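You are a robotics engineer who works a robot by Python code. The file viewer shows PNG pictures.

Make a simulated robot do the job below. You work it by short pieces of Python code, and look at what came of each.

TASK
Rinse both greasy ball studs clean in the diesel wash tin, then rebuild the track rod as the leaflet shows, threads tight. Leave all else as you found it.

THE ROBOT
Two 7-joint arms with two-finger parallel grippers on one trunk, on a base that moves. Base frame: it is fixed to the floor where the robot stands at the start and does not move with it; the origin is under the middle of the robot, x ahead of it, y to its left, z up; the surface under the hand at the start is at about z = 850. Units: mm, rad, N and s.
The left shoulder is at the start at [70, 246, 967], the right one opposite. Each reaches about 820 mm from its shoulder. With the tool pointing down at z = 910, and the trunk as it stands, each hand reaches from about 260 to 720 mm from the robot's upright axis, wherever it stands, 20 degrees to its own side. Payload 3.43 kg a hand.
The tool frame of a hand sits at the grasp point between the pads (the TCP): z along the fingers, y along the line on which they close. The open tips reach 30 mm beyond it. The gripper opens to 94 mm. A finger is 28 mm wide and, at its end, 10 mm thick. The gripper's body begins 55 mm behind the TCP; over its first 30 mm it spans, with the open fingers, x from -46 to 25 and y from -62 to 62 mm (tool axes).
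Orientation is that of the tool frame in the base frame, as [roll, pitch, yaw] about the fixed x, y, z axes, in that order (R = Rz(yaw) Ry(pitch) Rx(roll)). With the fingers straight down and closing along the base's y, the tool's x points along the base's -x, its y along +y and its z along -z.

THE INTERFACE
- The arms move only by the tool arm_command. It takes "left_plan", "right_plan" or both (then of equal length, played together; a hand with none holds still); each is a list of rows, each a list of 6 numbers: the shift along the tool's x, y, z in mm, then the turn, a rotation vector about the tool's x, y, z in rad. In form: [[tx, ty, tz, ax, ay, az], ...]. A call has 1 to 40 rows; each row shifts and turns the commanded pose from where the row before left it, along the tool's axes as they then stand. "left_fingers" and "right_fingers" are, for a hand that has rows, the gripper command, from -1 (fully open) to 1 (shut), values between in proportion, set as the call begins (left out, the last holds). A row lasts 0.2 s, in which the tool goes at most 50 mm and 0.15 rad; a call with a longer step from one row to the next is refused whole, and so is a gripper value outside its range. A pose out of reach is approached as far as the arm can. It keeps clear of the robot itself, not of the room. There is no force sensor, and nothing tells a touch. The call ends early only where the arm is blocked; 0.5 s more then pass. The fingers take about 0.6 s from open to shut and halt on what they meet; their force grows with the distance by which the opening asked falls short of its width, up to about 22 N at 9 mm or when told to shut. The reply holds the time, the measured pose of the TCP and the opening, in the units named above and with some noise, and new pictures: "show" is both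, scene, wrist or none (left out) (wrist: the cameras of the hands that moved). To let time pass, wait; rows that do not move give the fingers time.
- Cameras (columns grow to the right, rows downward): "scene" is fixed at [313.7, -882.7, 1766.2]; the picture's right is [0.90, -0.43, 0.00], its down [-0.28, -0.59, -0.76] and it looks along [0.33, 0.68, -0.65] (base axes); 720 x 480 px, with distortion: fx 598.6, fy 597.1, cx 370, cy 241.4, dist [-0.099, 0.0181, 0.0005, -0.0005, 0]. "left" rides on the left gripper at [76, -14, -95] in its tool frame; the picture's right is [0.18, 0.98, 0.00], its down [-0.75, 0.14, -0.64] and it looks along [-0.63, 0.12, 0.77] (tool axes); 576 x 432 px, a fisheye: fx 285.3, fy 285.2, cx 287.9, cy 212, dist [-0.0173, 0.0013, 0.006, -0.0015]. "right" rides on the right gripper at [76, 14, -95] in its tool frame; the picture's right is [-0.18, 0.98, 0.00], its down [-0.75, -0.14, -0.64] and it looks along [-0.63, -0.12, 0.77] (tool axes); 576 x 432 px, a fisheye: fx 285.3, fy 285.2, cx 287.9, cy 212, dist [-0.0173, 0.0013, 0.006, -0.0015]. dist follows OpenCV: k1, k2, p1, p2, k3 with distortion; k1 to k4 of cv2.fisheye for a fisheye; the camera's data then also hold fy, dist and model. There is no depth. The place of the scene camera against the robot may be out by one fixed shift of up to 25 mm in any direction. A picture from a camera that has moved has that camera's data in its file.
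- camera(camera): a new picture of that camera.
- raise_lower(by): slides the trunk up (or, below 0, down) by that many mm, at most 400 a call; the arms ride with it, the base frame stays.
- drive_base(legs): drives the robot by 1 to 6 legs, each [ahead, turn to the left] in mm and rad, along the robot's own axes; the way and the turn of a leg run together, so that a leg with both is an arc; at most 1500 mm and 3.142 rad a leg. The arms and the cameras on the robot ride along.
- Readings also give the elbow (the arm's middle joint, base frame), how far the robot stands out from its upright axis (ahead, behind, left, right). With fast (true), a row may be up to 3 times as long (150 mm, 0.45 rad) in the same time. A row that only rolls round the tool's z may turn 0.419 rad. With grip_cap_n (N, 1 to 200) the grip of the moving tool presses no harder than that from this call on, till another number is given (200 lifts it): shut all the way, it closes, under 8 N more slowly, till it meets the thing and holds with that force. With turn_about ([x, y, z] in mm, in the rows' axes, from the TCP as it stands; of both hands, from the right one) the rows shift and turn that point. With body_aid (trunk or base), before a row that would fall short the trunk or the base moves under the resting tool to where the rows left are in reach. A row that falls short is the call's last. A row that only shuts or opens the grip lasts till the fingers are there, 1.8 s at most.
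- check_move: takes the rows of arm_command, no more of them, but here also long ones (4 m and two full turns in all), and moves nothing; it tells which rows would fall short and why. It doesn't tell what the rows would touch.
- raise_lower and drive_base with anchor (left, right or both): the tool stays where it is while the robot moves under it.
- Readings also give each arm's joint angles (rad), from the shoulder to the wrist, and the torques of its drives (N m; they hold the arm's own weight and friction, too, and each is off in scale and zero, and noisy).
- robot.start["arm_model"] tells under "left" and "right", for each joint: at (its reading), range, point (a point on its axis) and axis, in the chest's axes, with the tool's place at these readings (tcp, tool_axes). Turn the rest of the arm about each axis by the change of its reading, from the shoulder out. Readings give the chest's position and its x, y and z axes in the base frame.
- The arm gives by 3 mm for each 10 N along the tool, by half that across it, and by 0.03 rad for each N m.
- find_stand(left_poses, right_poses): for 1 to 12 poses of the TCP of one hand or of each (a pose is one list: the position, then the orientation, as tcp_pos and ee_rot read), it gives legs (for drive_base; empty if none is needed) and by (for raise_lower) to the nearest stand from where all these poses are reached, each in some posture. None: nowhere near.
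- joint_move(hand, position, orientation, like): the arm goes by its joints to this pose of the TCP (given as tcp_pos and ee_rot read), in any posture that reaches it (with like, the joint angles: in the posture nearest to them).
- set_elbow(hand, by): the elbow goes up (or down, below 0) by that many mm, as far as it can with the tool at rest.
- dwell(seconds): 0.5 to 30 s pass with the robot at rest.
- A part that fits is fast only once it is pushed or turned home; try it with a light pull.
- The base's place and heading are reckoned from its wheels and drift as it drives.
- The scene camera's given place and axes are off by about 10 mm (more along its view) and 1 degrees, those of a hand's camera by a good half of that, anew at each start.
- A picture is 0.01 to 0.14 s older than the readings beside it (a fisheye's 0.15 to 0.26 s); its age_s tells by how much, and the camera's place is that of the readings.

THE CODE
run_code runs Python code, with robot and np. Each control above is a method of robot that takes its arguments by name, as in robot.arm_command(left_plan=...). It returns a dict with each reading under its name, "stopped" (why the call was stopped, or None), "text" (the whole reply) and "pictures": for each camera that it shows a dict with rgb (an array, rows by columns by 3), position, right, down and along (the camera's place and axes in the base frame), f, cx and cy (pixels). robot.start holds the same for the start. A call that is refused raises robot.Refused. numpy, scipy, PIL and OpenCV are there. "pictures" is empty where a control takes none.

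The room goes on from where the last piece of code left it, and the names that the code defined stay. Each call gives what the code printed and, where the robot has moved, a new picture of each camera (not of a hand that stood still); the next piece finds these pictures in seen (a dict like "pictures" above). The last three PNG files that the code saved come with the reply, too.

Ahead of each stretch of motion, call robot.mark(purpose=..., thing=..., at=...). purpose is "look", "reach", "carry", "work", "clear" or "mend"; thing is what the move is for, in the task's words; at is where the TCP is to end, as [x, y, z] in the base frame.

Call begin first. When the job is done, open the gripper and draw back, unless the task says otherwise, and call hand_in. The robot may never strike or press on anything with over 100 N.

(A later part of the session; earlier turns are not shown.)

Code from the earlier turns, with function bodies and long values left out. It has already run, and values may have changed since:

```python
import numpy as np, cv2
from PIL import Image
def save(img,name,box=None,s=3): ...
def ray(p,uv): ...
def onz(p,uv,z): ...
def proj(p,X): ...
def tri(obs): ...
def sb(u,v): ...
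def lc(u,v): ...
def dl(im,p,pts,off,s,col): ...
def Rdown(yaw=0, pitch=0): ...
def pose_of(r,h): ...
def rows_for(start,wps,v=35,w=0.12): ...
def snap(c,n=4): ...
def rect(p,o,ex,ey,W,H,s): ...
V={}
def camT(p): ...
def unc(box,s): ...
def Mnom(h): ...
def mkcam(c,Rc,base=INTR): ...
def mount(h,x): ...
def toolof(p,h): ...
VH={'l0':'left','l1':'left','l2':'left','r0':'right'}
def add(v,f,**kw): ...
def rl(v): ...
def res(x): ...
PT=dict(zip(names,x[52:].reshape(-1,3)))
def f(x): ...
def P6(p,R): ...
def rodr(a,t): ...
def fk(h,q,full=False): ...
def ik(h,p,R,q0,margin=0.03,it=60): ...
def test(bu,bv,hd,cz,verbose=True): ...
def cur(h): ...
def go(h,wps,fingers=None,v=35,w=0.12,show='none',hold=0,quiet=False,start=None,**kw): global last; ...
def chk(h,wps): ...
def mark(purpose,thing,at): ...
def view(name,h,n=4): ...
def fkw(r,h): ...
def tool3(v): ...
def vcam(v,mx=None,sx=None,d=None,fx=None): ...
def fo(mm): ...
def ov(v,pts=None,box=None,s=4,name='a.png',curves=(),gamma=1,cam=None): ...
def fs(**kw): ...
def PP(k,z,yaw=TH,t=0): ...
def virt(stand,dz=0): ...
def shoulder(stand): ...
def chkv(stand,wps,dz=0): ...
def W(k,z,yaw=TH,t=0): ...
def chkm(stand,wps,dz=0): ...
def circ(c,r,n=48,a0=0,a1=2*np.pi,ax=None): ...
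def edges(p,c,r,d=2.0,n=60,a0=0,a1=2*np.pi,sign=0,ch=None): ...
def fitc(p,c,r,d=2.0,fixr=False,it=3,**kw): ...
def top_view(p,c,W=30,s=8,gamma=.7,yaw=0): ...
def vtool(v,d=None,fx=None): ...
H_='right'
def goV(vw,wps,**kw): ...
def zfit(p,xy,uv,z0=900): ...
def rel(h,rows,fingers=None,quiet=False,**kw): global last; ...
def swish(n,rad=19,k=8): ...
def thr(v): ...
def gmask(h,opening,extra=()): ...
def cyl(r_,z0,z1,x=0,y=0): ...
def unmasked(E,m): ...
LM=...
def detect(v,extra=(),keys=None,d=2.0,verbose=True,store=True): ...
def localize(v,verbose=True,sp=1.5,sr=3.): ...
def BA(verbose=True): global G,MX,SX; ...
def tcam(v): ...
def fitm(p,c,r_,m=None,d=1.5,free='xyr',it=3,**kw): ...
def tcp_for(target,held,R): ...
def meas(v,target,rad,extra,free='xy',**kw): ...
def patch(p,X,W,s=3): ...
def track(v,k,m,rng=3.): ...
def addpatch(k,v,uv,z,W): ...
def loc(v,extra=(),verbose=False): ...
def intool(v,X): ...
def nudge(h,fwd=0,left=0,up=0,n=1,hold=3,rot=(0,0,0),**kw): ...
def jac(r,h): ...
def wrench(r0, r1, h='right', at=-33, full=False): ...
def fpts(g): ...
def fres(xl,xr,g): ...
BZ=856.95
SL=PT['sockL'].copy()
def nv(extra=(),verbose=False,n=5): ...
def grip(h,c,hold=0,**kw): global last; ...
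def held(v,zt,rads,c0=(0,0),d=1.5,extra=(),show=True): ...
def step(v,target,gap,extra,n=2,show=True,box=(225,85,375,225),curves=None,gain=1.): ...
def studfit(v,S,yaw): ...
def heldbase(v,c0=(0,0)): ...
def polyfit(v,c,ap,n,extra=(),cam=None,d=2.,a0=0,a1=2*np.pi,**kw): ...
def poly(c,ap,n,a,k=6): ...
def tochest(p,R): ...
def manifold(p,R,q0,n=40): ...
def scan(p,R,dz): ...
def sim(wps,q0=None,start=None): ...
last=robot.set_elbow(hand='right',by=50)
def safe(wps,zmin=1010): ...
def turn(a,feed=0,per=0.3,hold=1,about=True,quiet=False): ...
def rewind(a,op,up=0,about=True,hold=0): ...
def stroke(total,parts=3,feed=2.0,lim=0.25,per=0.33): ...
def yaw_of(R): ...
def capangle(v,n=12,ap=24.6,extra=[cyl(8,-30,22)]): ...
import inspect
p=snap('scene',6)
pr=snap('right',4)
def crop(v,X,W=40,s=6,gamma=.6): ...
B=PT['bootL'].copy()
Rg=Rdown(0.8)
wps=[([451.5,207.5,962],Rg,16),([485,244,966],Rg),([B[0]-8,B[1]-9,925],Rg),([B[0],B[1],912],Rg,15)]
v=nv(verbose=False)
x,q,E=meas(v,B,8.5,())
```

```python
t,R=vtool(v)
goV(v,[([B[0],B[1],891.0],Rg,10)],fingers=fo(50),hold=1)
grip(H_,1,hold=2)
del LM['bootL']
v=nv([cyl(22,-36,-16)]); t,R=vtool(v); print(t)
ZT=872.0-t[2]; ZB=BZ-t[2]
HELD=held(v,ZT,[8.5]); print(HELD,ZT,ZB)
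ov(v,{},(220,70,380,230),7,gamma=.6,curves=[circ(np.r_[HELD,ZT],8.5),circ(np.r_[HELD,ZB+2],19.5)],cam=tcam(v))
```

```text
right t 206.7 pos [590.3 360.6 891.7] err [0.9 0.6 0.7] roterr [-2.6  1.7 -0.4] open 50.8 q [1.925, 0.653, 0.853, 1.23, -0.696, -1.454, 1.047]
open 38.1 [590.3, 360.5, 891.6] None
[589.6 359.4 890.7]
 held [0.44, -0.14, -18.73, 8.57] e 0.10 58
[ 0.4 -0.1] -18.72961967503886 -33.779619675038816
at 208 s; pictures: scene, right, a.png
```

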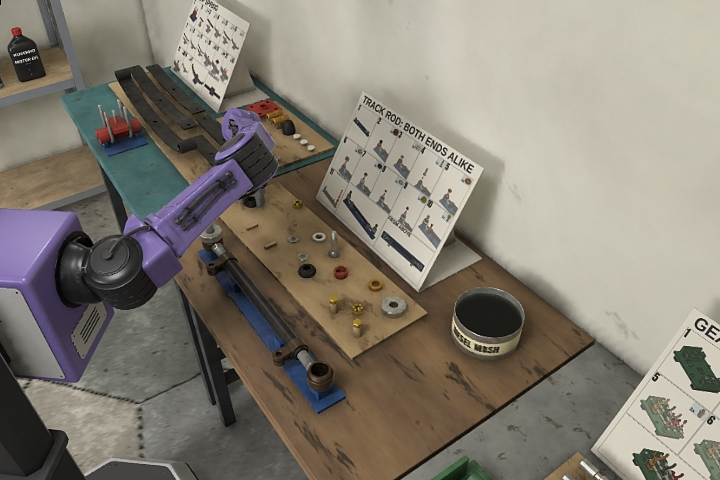

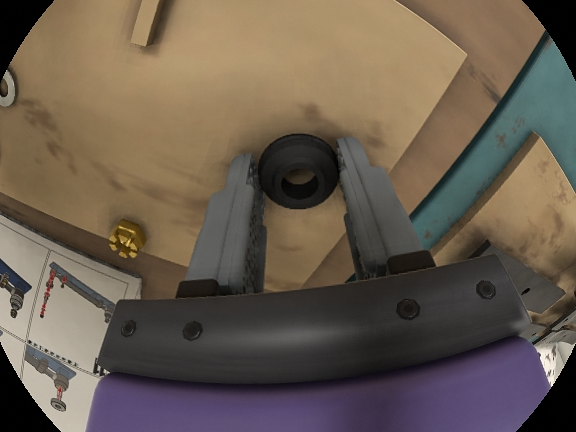

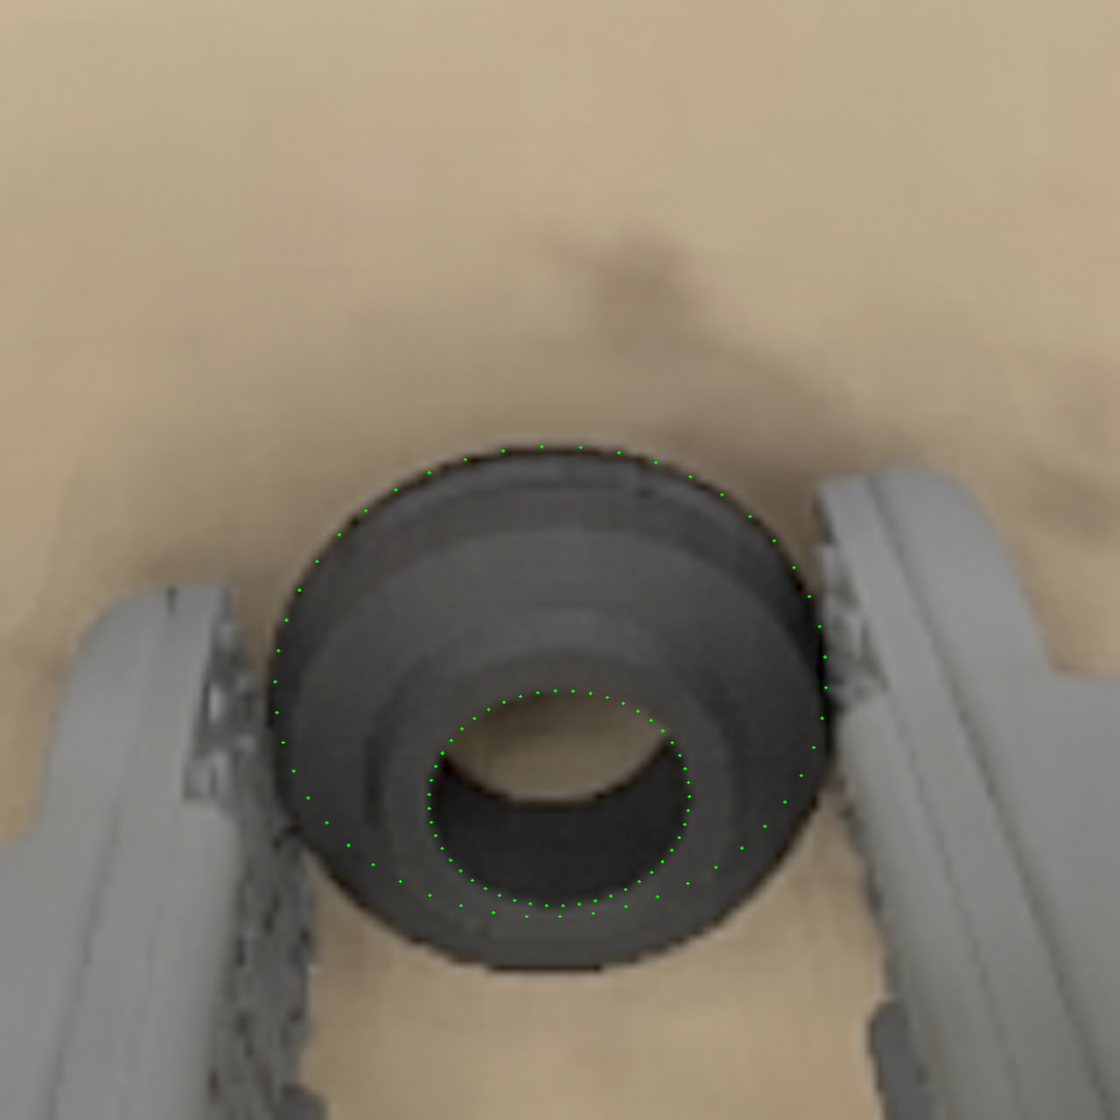

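```python
LM.pop('sockL',None)
for vv in ['r64','r65','r66']:
    x,e,E=fitm(vcam(vv),[452,208,975.5],4.7,None,d=1.5,free='xyr'); print(vv,x,e,len(E))
ov('r66',{},(250,190,360,300),9,name='b.png',curves=[circ(x[:3],x[3]),circ([x[0],x[1],973.5],5.9),circ([x[0],x[1],959],7.5)])
ST=np.r_[SL[:2],975.5]
p1=tcp_for(ST+[0,0,12],[HELD[0],HELD[1],ZB],Rg)
wps=[([B[0]-4,B[1]-4,925],Rg,20),([520,283,1012],Rg),(p1+[14,15,4],Rg),(p1,Rg,12)]
safe(wps)
mark('carry','left boot',tcp_for(np.r_[SL[:2],926],[HELD[0],HELD[1],ZB],Rg))
goV(v,wps,hold=3)
EX=[cyl(21,ZB-1,ZT+1)]
v=nv(EX,True); HELD2=held(v,ZT,[8.5]); print(intool(v,ST))
ov(v,{},(220,50,380,230),6,gamma=.6,curves=[circ(ST,4.7),circ(np.r_[SL[:2],926],24.6)])
```

```text
r64 [452.1 208.3 975.5   4.6] 0.09666374801718502 50
r65 [452.6 208.6 975.5   4.5] 0.08575056268634107 51
r66 [452.4 207.9 975.5   5.7] 0.27771126130542356 43
every row is in reach | elbow min z 1191 [2.62, 1.09, 0.71, 2.14, -0.61, -1.75, 1.61]
right t 210.5 pos [ 451.3  208.7 1021.2] err [-0.2  0.9 -0.1] roterr [-1.8 -4.7 -0.4] open 38.1 q [2.601, 1.093, 0.735, 2.15, -0.614, -1.766, 1.628]
washL d [ 0.  -0.2] r [6.19, 12.86] e 0.23 102 
washR d [-0.2  0.3] r [6.44, 12.79] e 0.29 115 BAD
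whiteR d [0.3 0.1] r [8.37, 15.5] e 0.21 107 
orR d [-0.2  0.3] r [8.68] e 0.13 60 
redR d [0.8 0. ] r [10.2] e 0.15 35 BAD
bootR d [-0.  0.] r [8.39] e 0.09 57 
clampL d [-0.1  0.4] r [6.07, 11.55] e 0.24 100 
kPFL ncc 0.97 [-0.  -0.1]
k2 ncc 0.99 [0. 0.]
k3 ncc 0.98 [-0.1 -0.1]
k4 ncc 0.97 [0.2 0.1]
kPFL2 ncc 0.69 [ 0.  -0.9]
kPBL2 ncc 0.08 None
r69 loc [ 0.2 -0.3 -0.5 -0.3  0.9  1.2] rms px 0.12 ['washL', 'whiteR', 'orR', 'bootR', 'clampL', 'kPFL', 'k2', 'k3', 'k4'] tool [ 450.5  208.3 1020. ] lean [ 3.8 -2.3]
 held [0.41, -0.15, -18.73, 8.55] e 0.09 58
[  0.7  -1.1 -44.5]
at 211 s; pictures: scene, right, b.png, a.png
```

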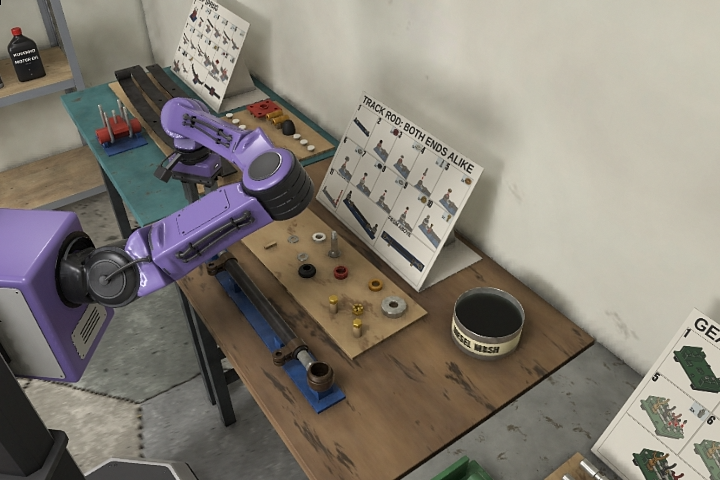

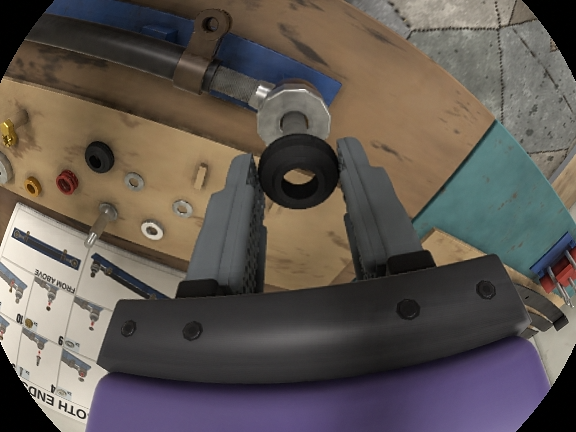

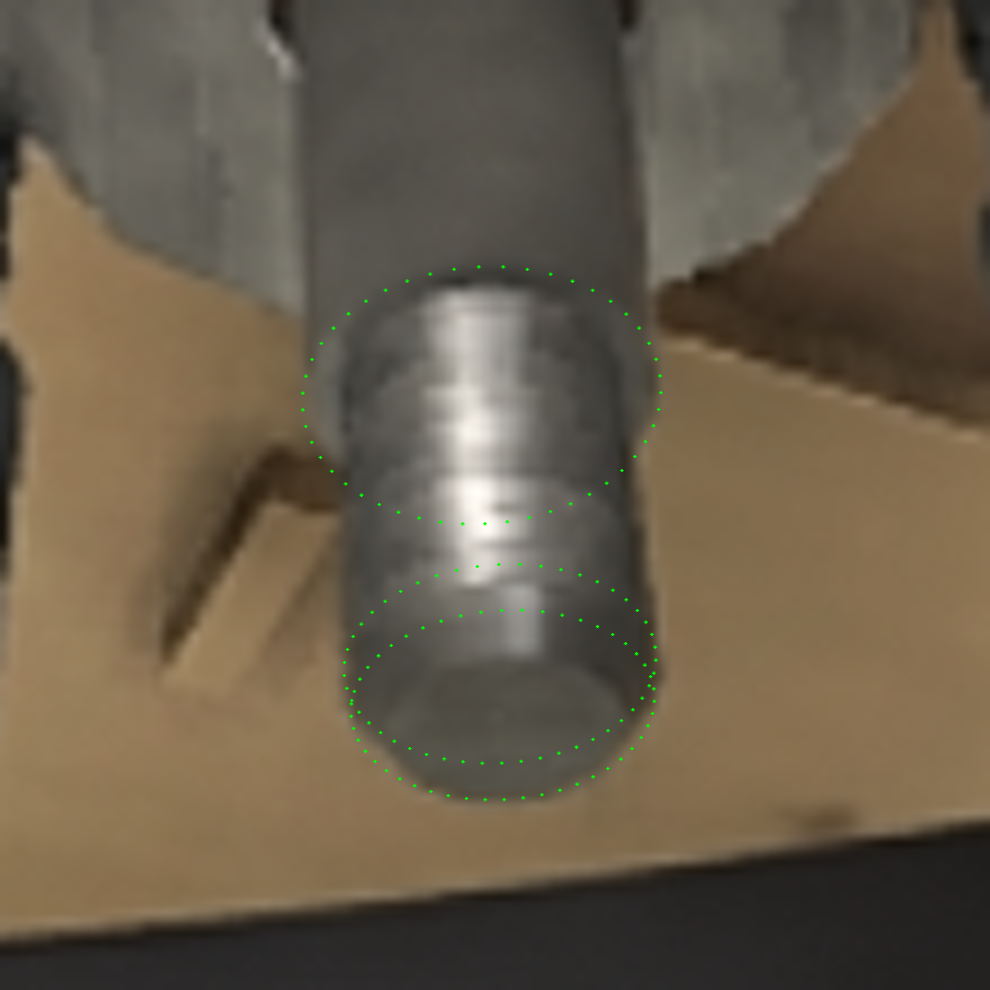

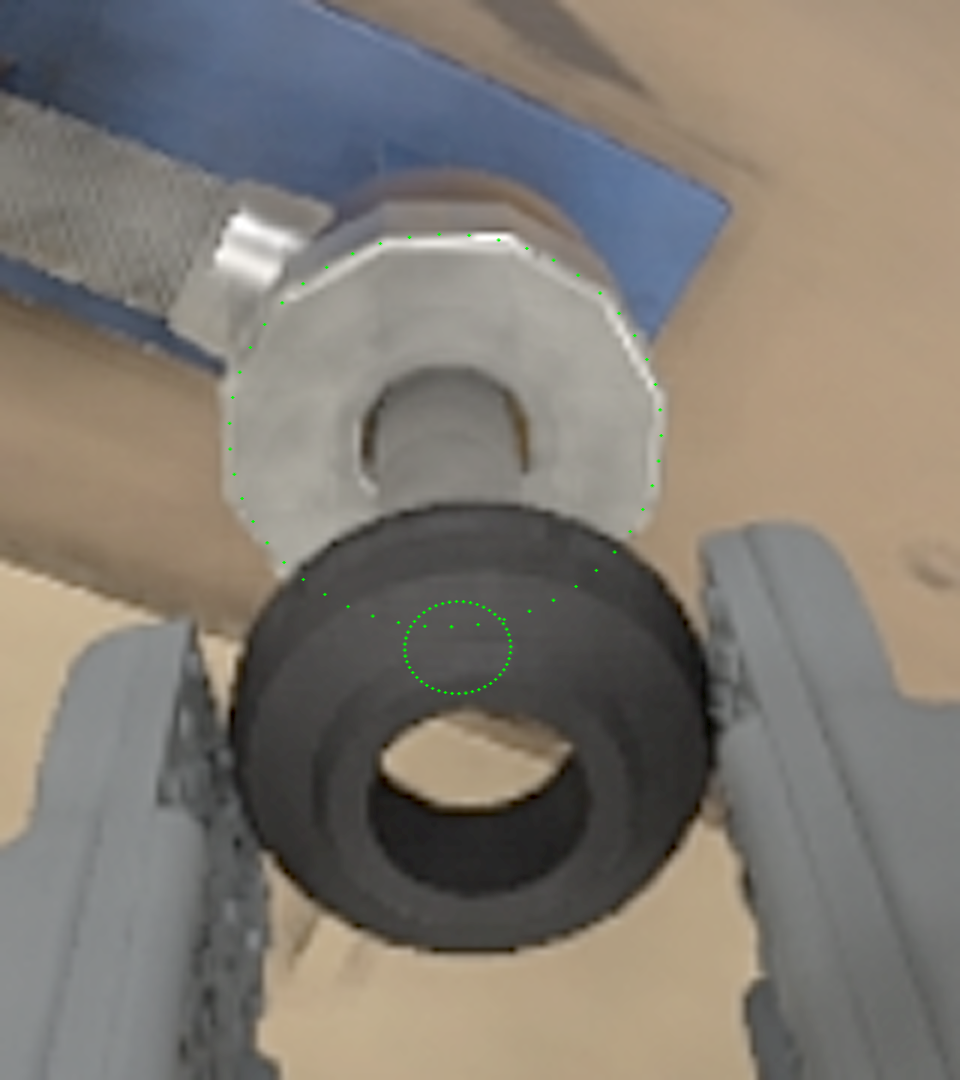

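```python
ST=np.array([452.2,208.2,975.5]); CAPZ=926.
rfree=last
EX=[cyl(21,ZB-1,ZT+1),cyl(7,ZT,ZT+50)]
v,off,gap,w=step(v,np.r_[ST[:2],CAPZ],29,EX,n=2,gain=.7,box=(220,50,380,230),curves=[circ(ST,4.6)])
```

```text
F [1.3, 1.2, -0.9] M [-0.19, 0.17, -0.02] res [0.13, -0.15, -0.08, -0.02, 0.01, 0.01, -0.0]
r70 loc [0.8 0.4 0.1 0.4 2.  0.4] rms px 0.16 ['washL', 'washR', 'whiteR', 'orR', 'bootR', 'clampL', 'kPFL', 'k2', 'k3', 'k4'] tool [451.6 208.4 989.4] lean [ 3.8 -1.3]
  offset fwd,left [-0.31, -0.19] gap 29.6
at 212 s; pictures: scene, right, a.png
```

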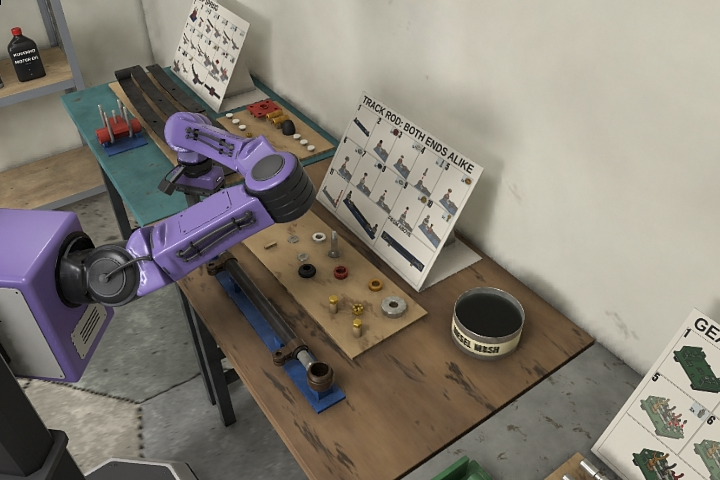

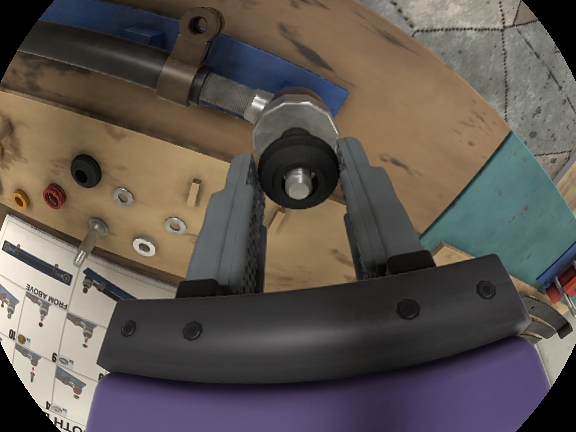

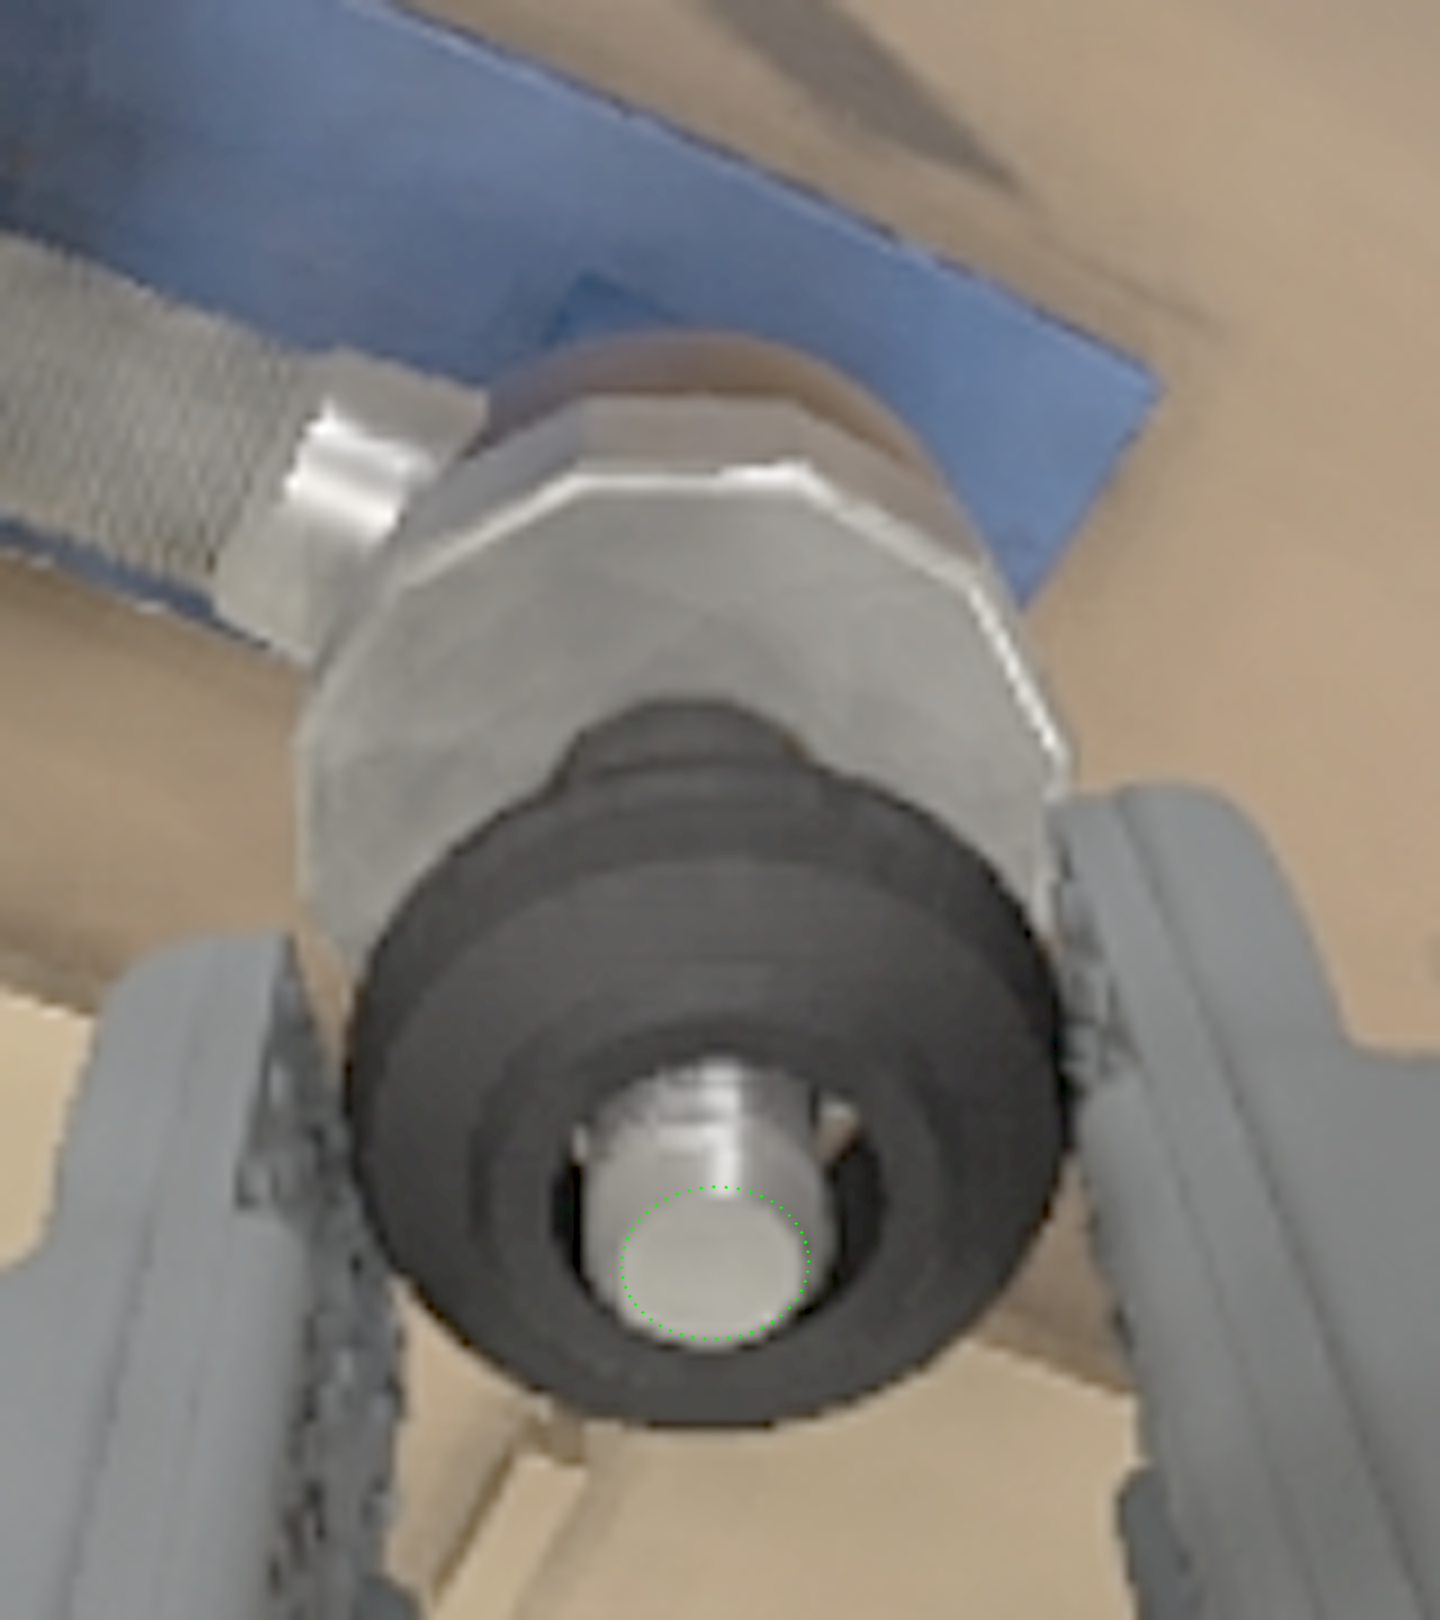

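```python
v,off,gap,w=step(v,np.r_[ST[:2],CAPZ],1.5,EX,n=4,gain=.5,box=(220,70,380,250),curves=[circ(ST,4.6)])
print(last['right_opening']); x=fitm(tcam(v),[0.4,0,ZB+2],19.6,gmask(H_,last['right_opening']),free='xy',a0=2.2,a1=4.1); print(x[:2])
```

```text
F [2.2, 0.3, 1.6] M [-0.1, 0.44, 0.03] res [-0.16, -0.01, 0.07, -0.04, 0.01, -0.01, 0.0]
r71 loc [ 0.8  0.4  0.2 -0.6  0.7  0.6] rms px 0.11 ['washL', 'orR', 'redR', 'bootR', 'clampL', 'kPFL', 'k2', 'k3', 'k4'] tool [451.7 208.5 962.5] lean [ 4.2 -2.3]
  offset fwd,left [-0.33, -0.24] gap 2.7
38.1
(array([  0.3,  -0.2, -31.8,  19.6]), np.float64(0.09205356339439774))
at 213 s; pictures: scene, right, a.png
```

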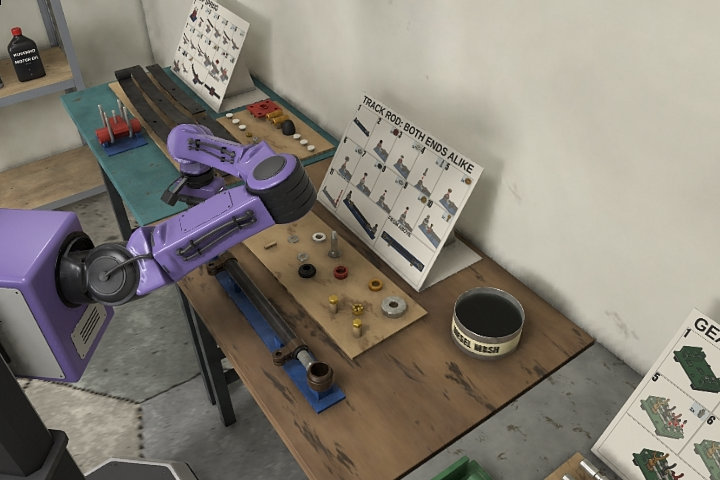

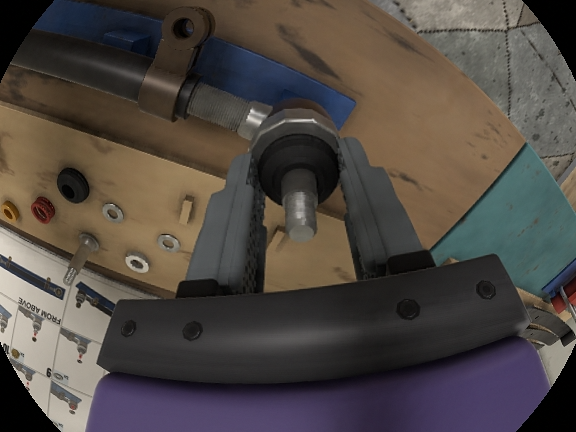

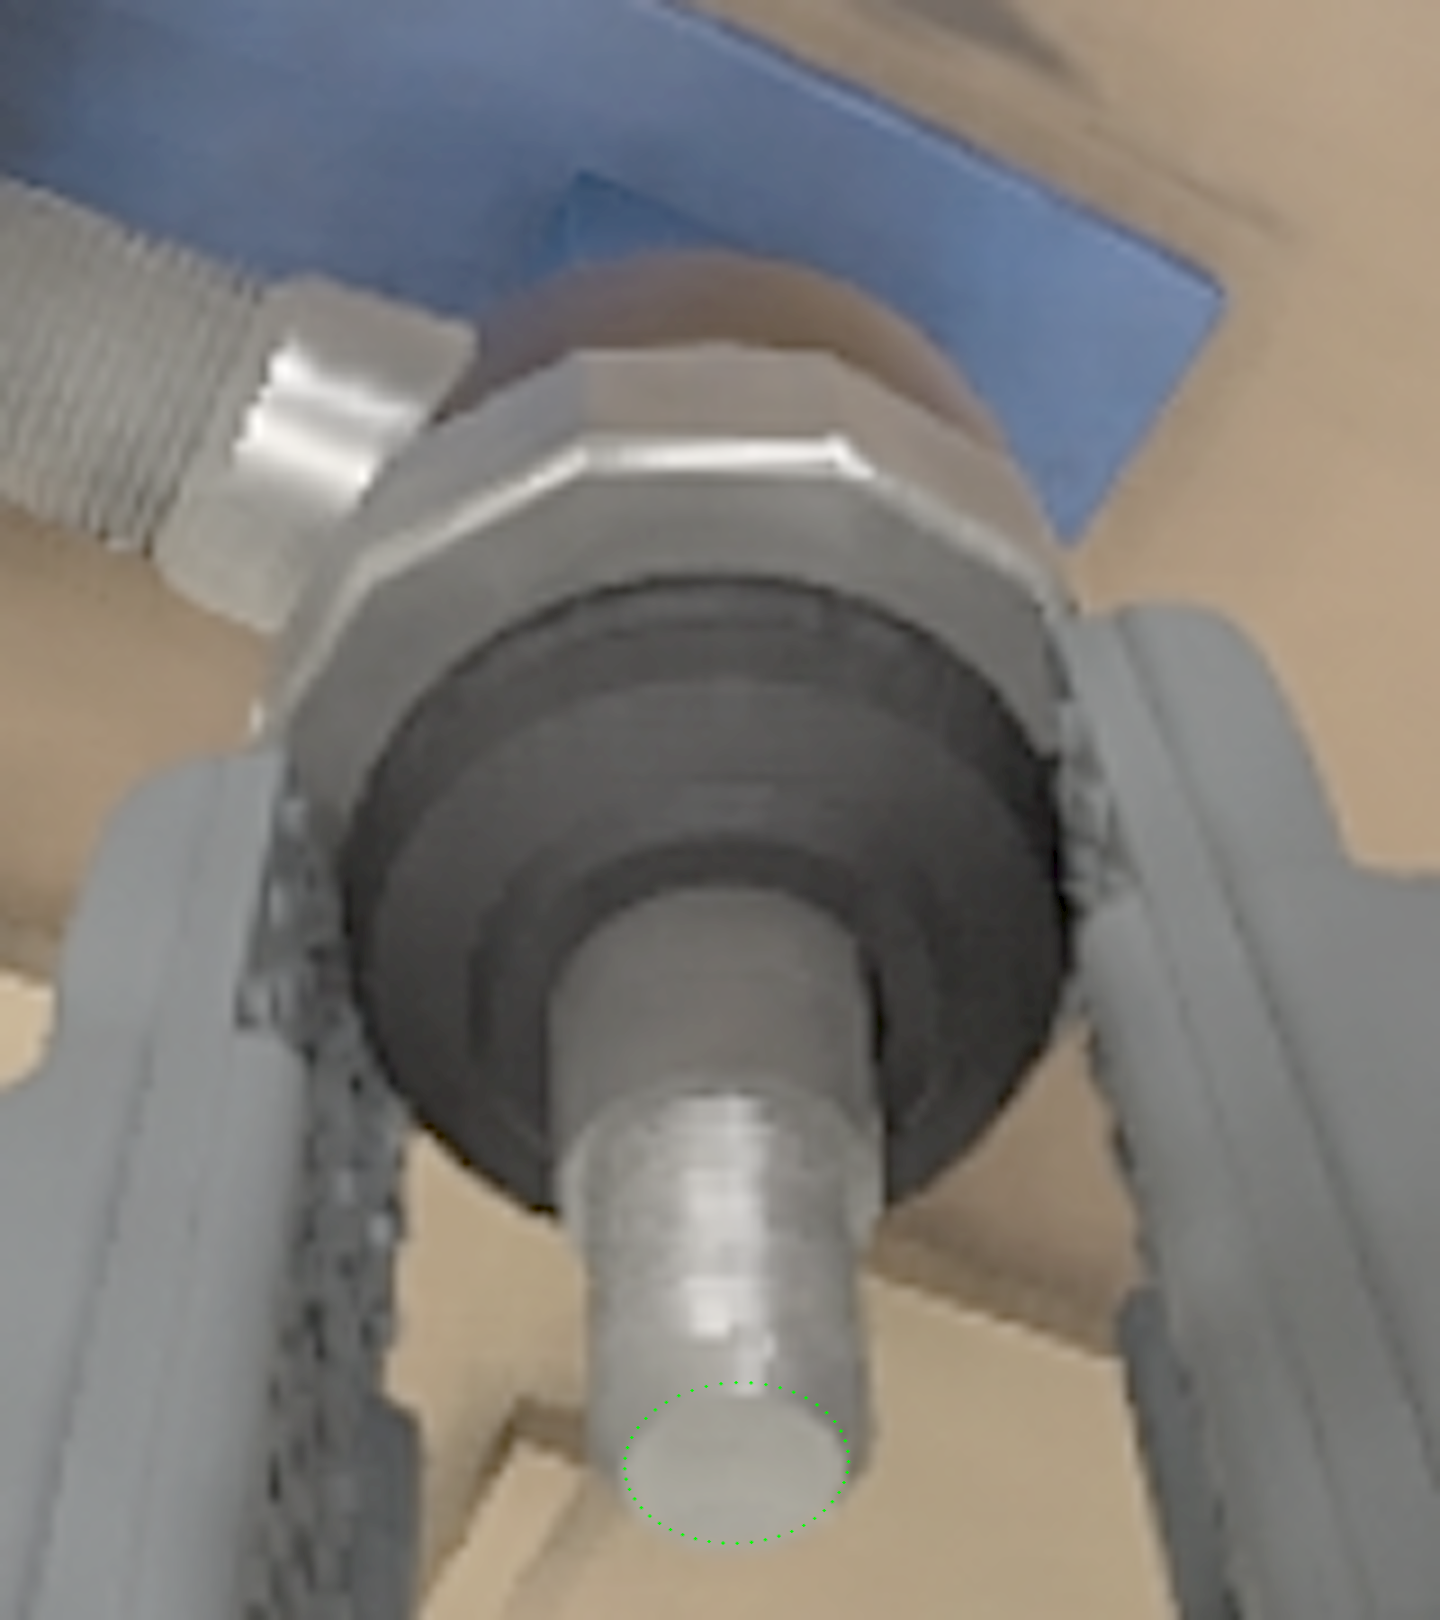

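```python
mark('work','left boot',[451.8,208.2,959.5])
r0=last
nudge(H_,0,0,-7,n=2,quiet=True); wrench(r0,last,at=ZB)
v=nv(EX); print('gap',ZB-intool(v,np.r_[ST[:2],CAPZ])[2], last['right_opening'])
x=fitm(tcam(v),[0.4,0,ZB+2],19.6,gmask(H_,last['right_opening']),free='xy',a0=2.2,a1=4.1); print(x[:2])
ov(v,{},(220,70,380,250),6,gamma=.55,curves=[circ(ST,4.6)])
```

```text
F [0.7, -3.9, 16.8] M [0.11, 0.24, -0.05] res [0.57, -0.3, -0.3, -0.02, 0.01, 0.03, -0.01]
r72 loc [ 0.5  0.3  0.1 -0.3  2.2 -0.4] rms px 0.07 ['washR', 'whiteR', 'orR', 'bootR', 'clampL', 'kPFL', 'k2', 'k3', 'k4'] tool [451.6 207.7 961.3] lean [6.  5.6]
gap 1.5322086694253443 37.9
(array([  0.4,  -0.2, -31.8,  19.6]), np.float64(0.08986445073212224))
at 214 s; pictures: scene, a.png
```

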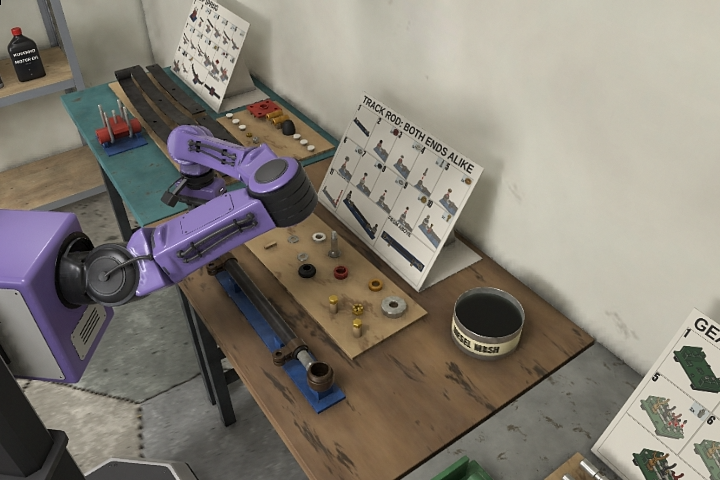

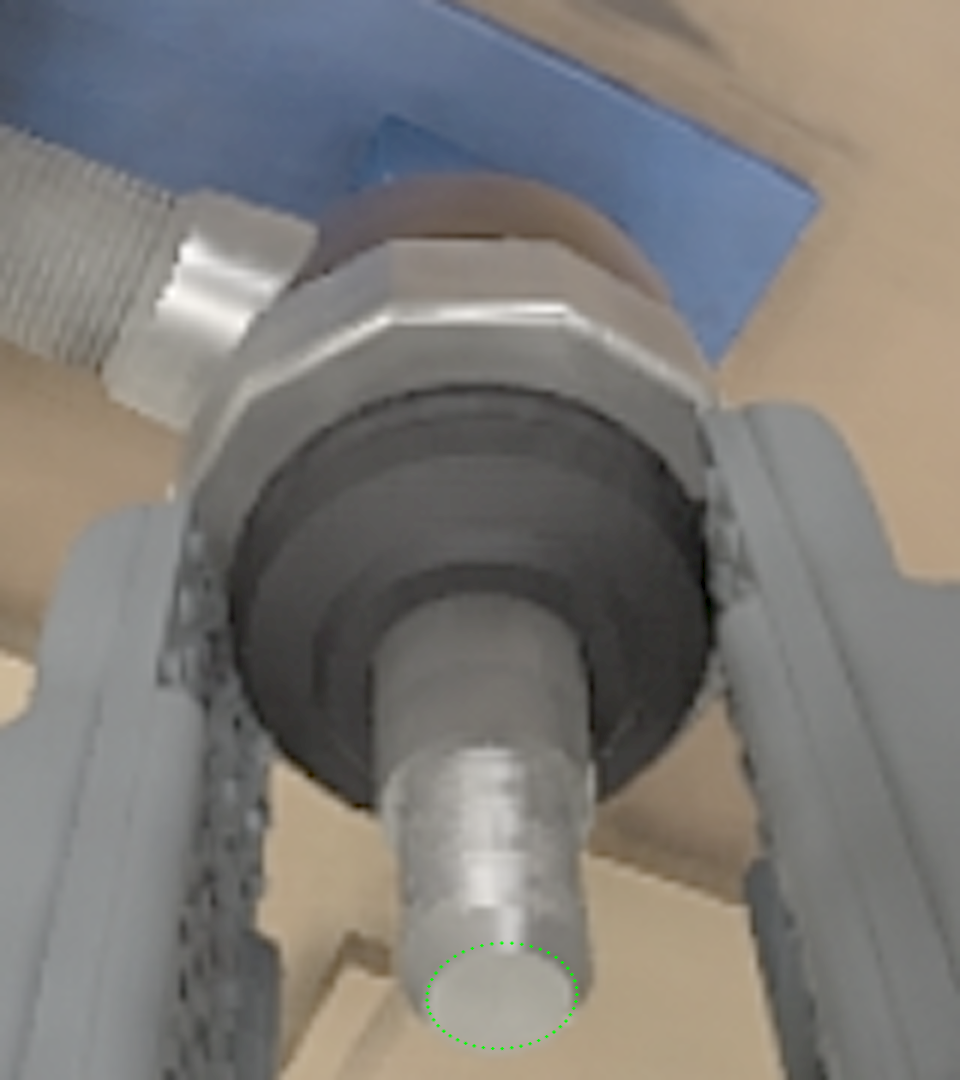

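```python
nudge(H_,0,0,-4.5,n=1,quiet=True); wrench(r0,last,at=ZB)
v=nv(EX); print('gap',ZB-intool(v,np.r_[ST[:2],CAPZ])[2], last['right_opening'])
x=fitm(tcam(v),[0.4,0,ZB+2],19.6,gmask(H_,last['right_opening']),free='xy',a0=2.2,a1=4.1); print(x[:2])
ov(v,{},(220,70,380,250),6,gamma=.55,curves=[circ(ST,4.6)])
```

```text
F [-2.3, -10.9, 27.6] M [0.41, -0.11, -0.09] res [0.99, -0.39, -0.5, 0.02, 0.01, 0.06, -0.01]
r73 loc [ 0.6  0.5  0.2 -0.3  1.7  0.3] rms px 0.09 ['washR', 'whiteR', 'orR', 'bootR', 'clampL', 'kPFL', 'k2', 'k3', 'k4'] tool [451.6 208.  960.7] lean [11.7  1.6]
gap 0.9499195597879364 37.9
(array([  0.7,  -0.4, -31.8,  19.6]), np.float64(0.09979229100644105))
at 215 s; pictures: scene, a.png
```

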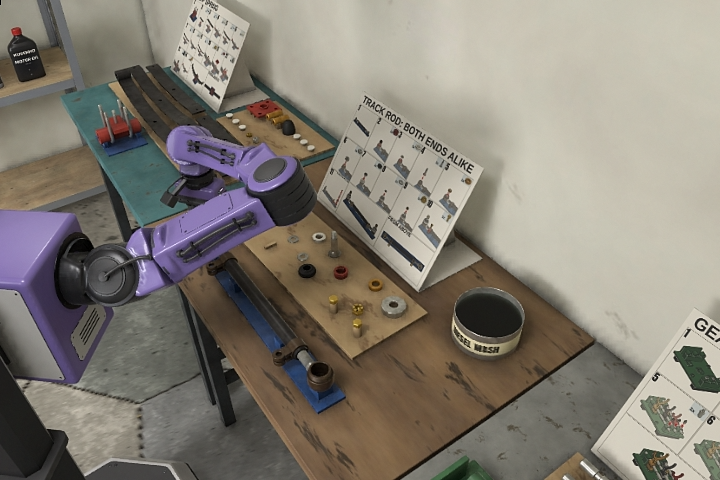

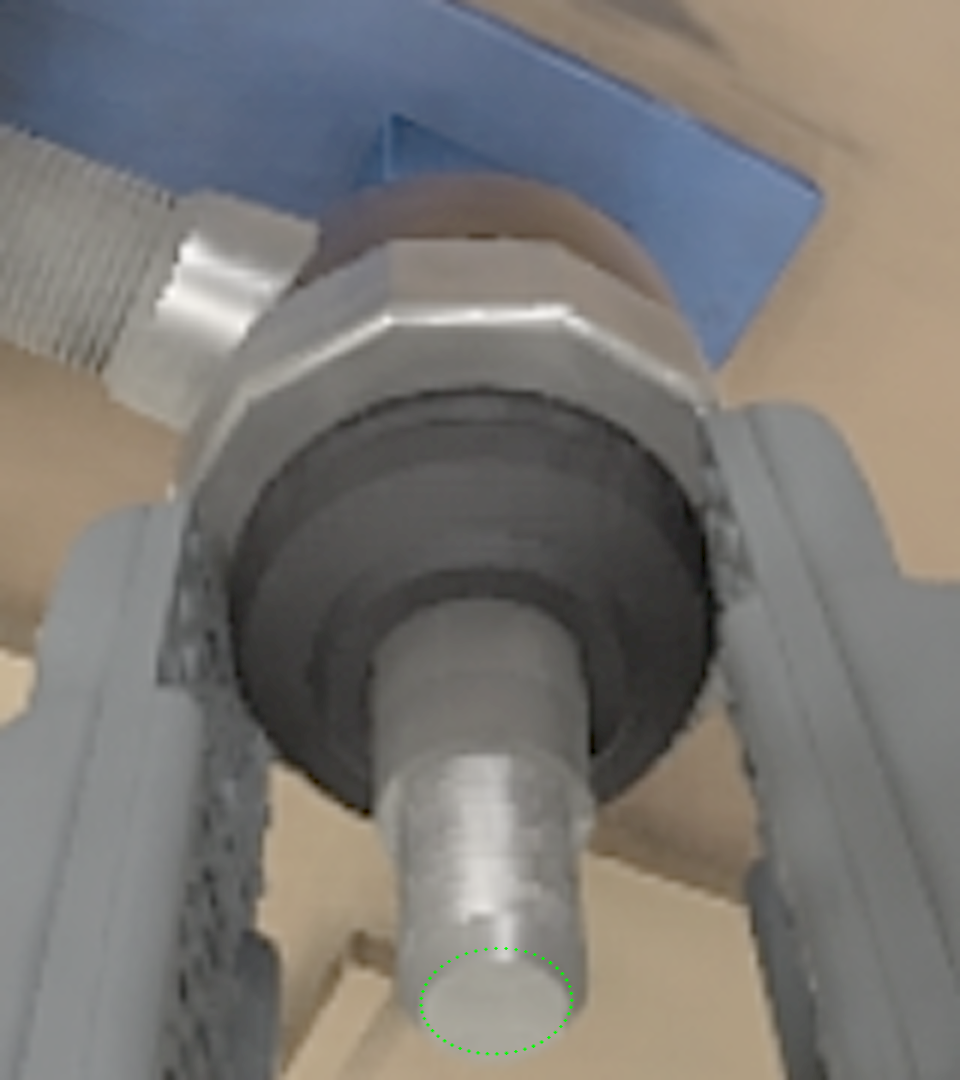

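```python
nudge(H_,0,0,12.2,n=2,quiet=True); wrench(r0,last,at=ZB)
v=nv(EX); print('gap',ZB-intool(v,np.r_[ST[:2],CAPZ])[2], last['right_opening'])
x=fitm(tcam(v),[0.4,0,ZB+2],19.6,gmask(H_,last['right_opening']),free='xy',a0=2.2,a1=4.1); print(x[:2])
ov(v,{},(220,70,380,250),6,gamma=.55,curves=[circ(ST,4.6)])
```

```text
F [-1.5, 0.2, -6.4] M [-0.23, 0.37, -0.08] res [0.21, -0.24, -0.12, -0.04, 0.01, 0.01, -0.0]
r74 loc [ 0.3  0.2  0.2  0.2  1.  -1. ] rms px 0.18 ['washR', 'whiteR', 'orR', 'redR', 'bootR', 'clampL', 'kPFL', 'k2', 'k3', 'k4'] tool [451.6 208.1 960.5] lean [ 6.  -2.9]
gap 0.7664386512351911 37.9
(array([  0.6,  -0.3, -31.8,  19.6]), np.float64(0.09622418647843567))
at 216 s; pictures: scene, a.png
```

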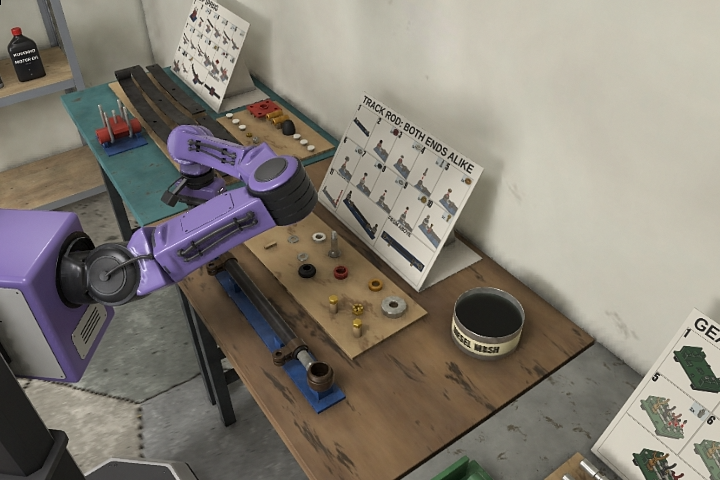

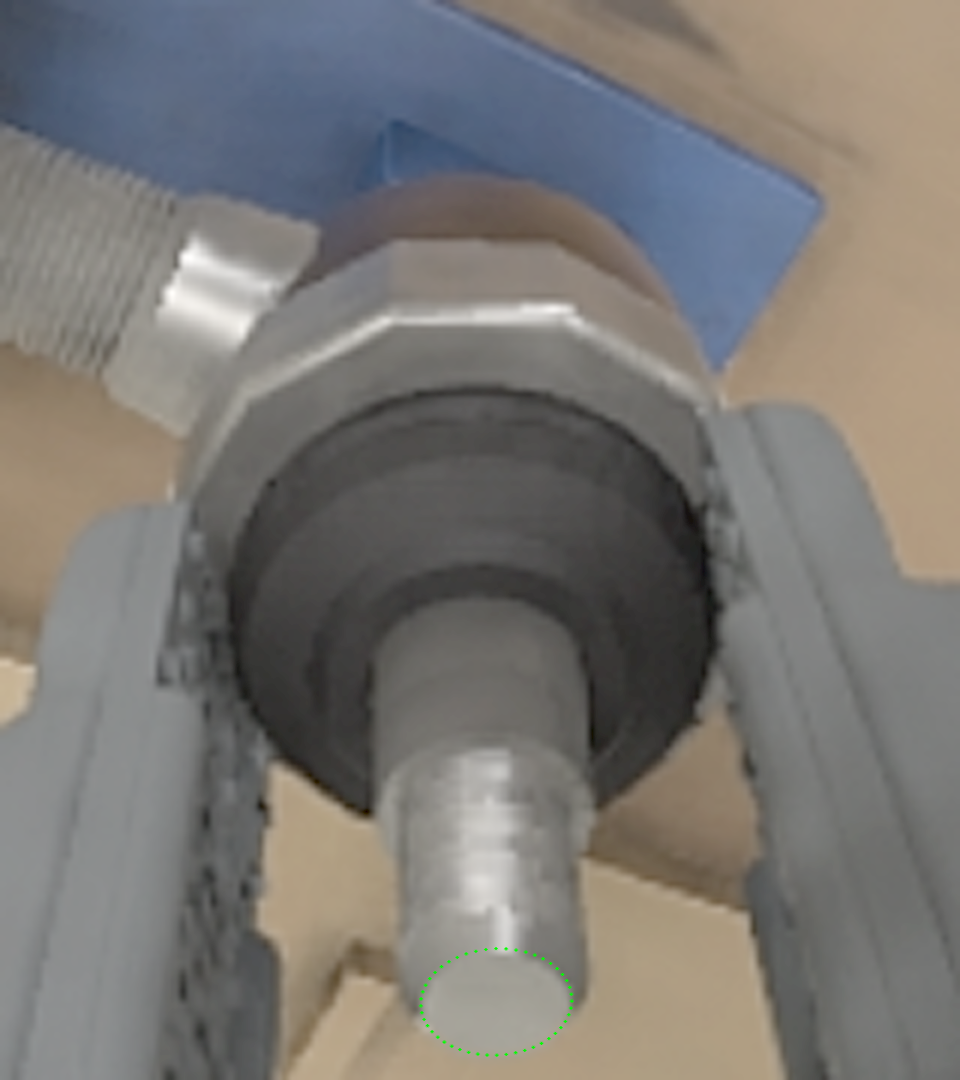

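```python
Wp=PT['washL'].copy()
wps=[([452,208.3,978],Rg,18),([478,231,982],Rg),([560,205,960],Rg),([Wp[0]-6,Wp[1]+1,918],Rg),([Wp[0],Wp[1],903],Rg,15)]
safe(wps)
mark('clear','left boot',wps[1][0])
rel(H_,[[0]*6],fingers=fo(50),quiet=True)
go(H_,wps[:2],quiet=True)
mark('reach','left washer',[Wp[0],Wp[1],889.6])
go(H_,wps[2:],fingers=fo(38),hold=3,start=(np.array(wps[1][0],float),Rg))
v=nv(verbose=True)
x,q,E=meas(v,Wp,6.42,()); x2,q,E=meas(v,Wp,12.5,())
ov(v,{},(220,60,380,220),7,gamma=.8,curves=[circ(x[:3],6.42),circ(x2[:3],12.5)])
```

```text
every row is in reach | elbow min z 1164 [2.31, 1.29, 0.65, 1.75, -0.94, -1.6, 1.06]
right t 220.3 pos [632.3 177.6 902.6] err [-0.1 -0.  -0.4] roterr [-3.8 -8.3  8.6] open 38.3 q [2.309, 1.292, 0.653, 1.751, -0.948, -1.607, 1.059]
washL d [-0.1  0. ] r [6.39, 12.64] e 0.14 119 
washR d [0. 0.] r [6.44, 12.49] e 0.08 120 
redR d [-0.3 -0.1] r [9.61] e 0.25 54 
bootR d [0.2 0.1] r [8.47] e 0.03 54 
r75 loc [ 0.5  0.2  0.   0.5 -0.8  1.1] rms px 0.24 ['washL', 'washR', 'redR', 'bootR'] tool [632.7 177.4 902.4] lean [ 7.4 -2.7]
world [632.33, 177.66, 860.45, 6.42] e 0.10 60 in tool (fwd,left,up) [-0.19, 0.7, -41.97]
world [632.21, 177.49, 860.45, 12.5] e 0.20 60 in tool (fwd,left,up) [-0.4, 0.67, -41.97]
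at 220 s; pictures: scene, right, a.png
```

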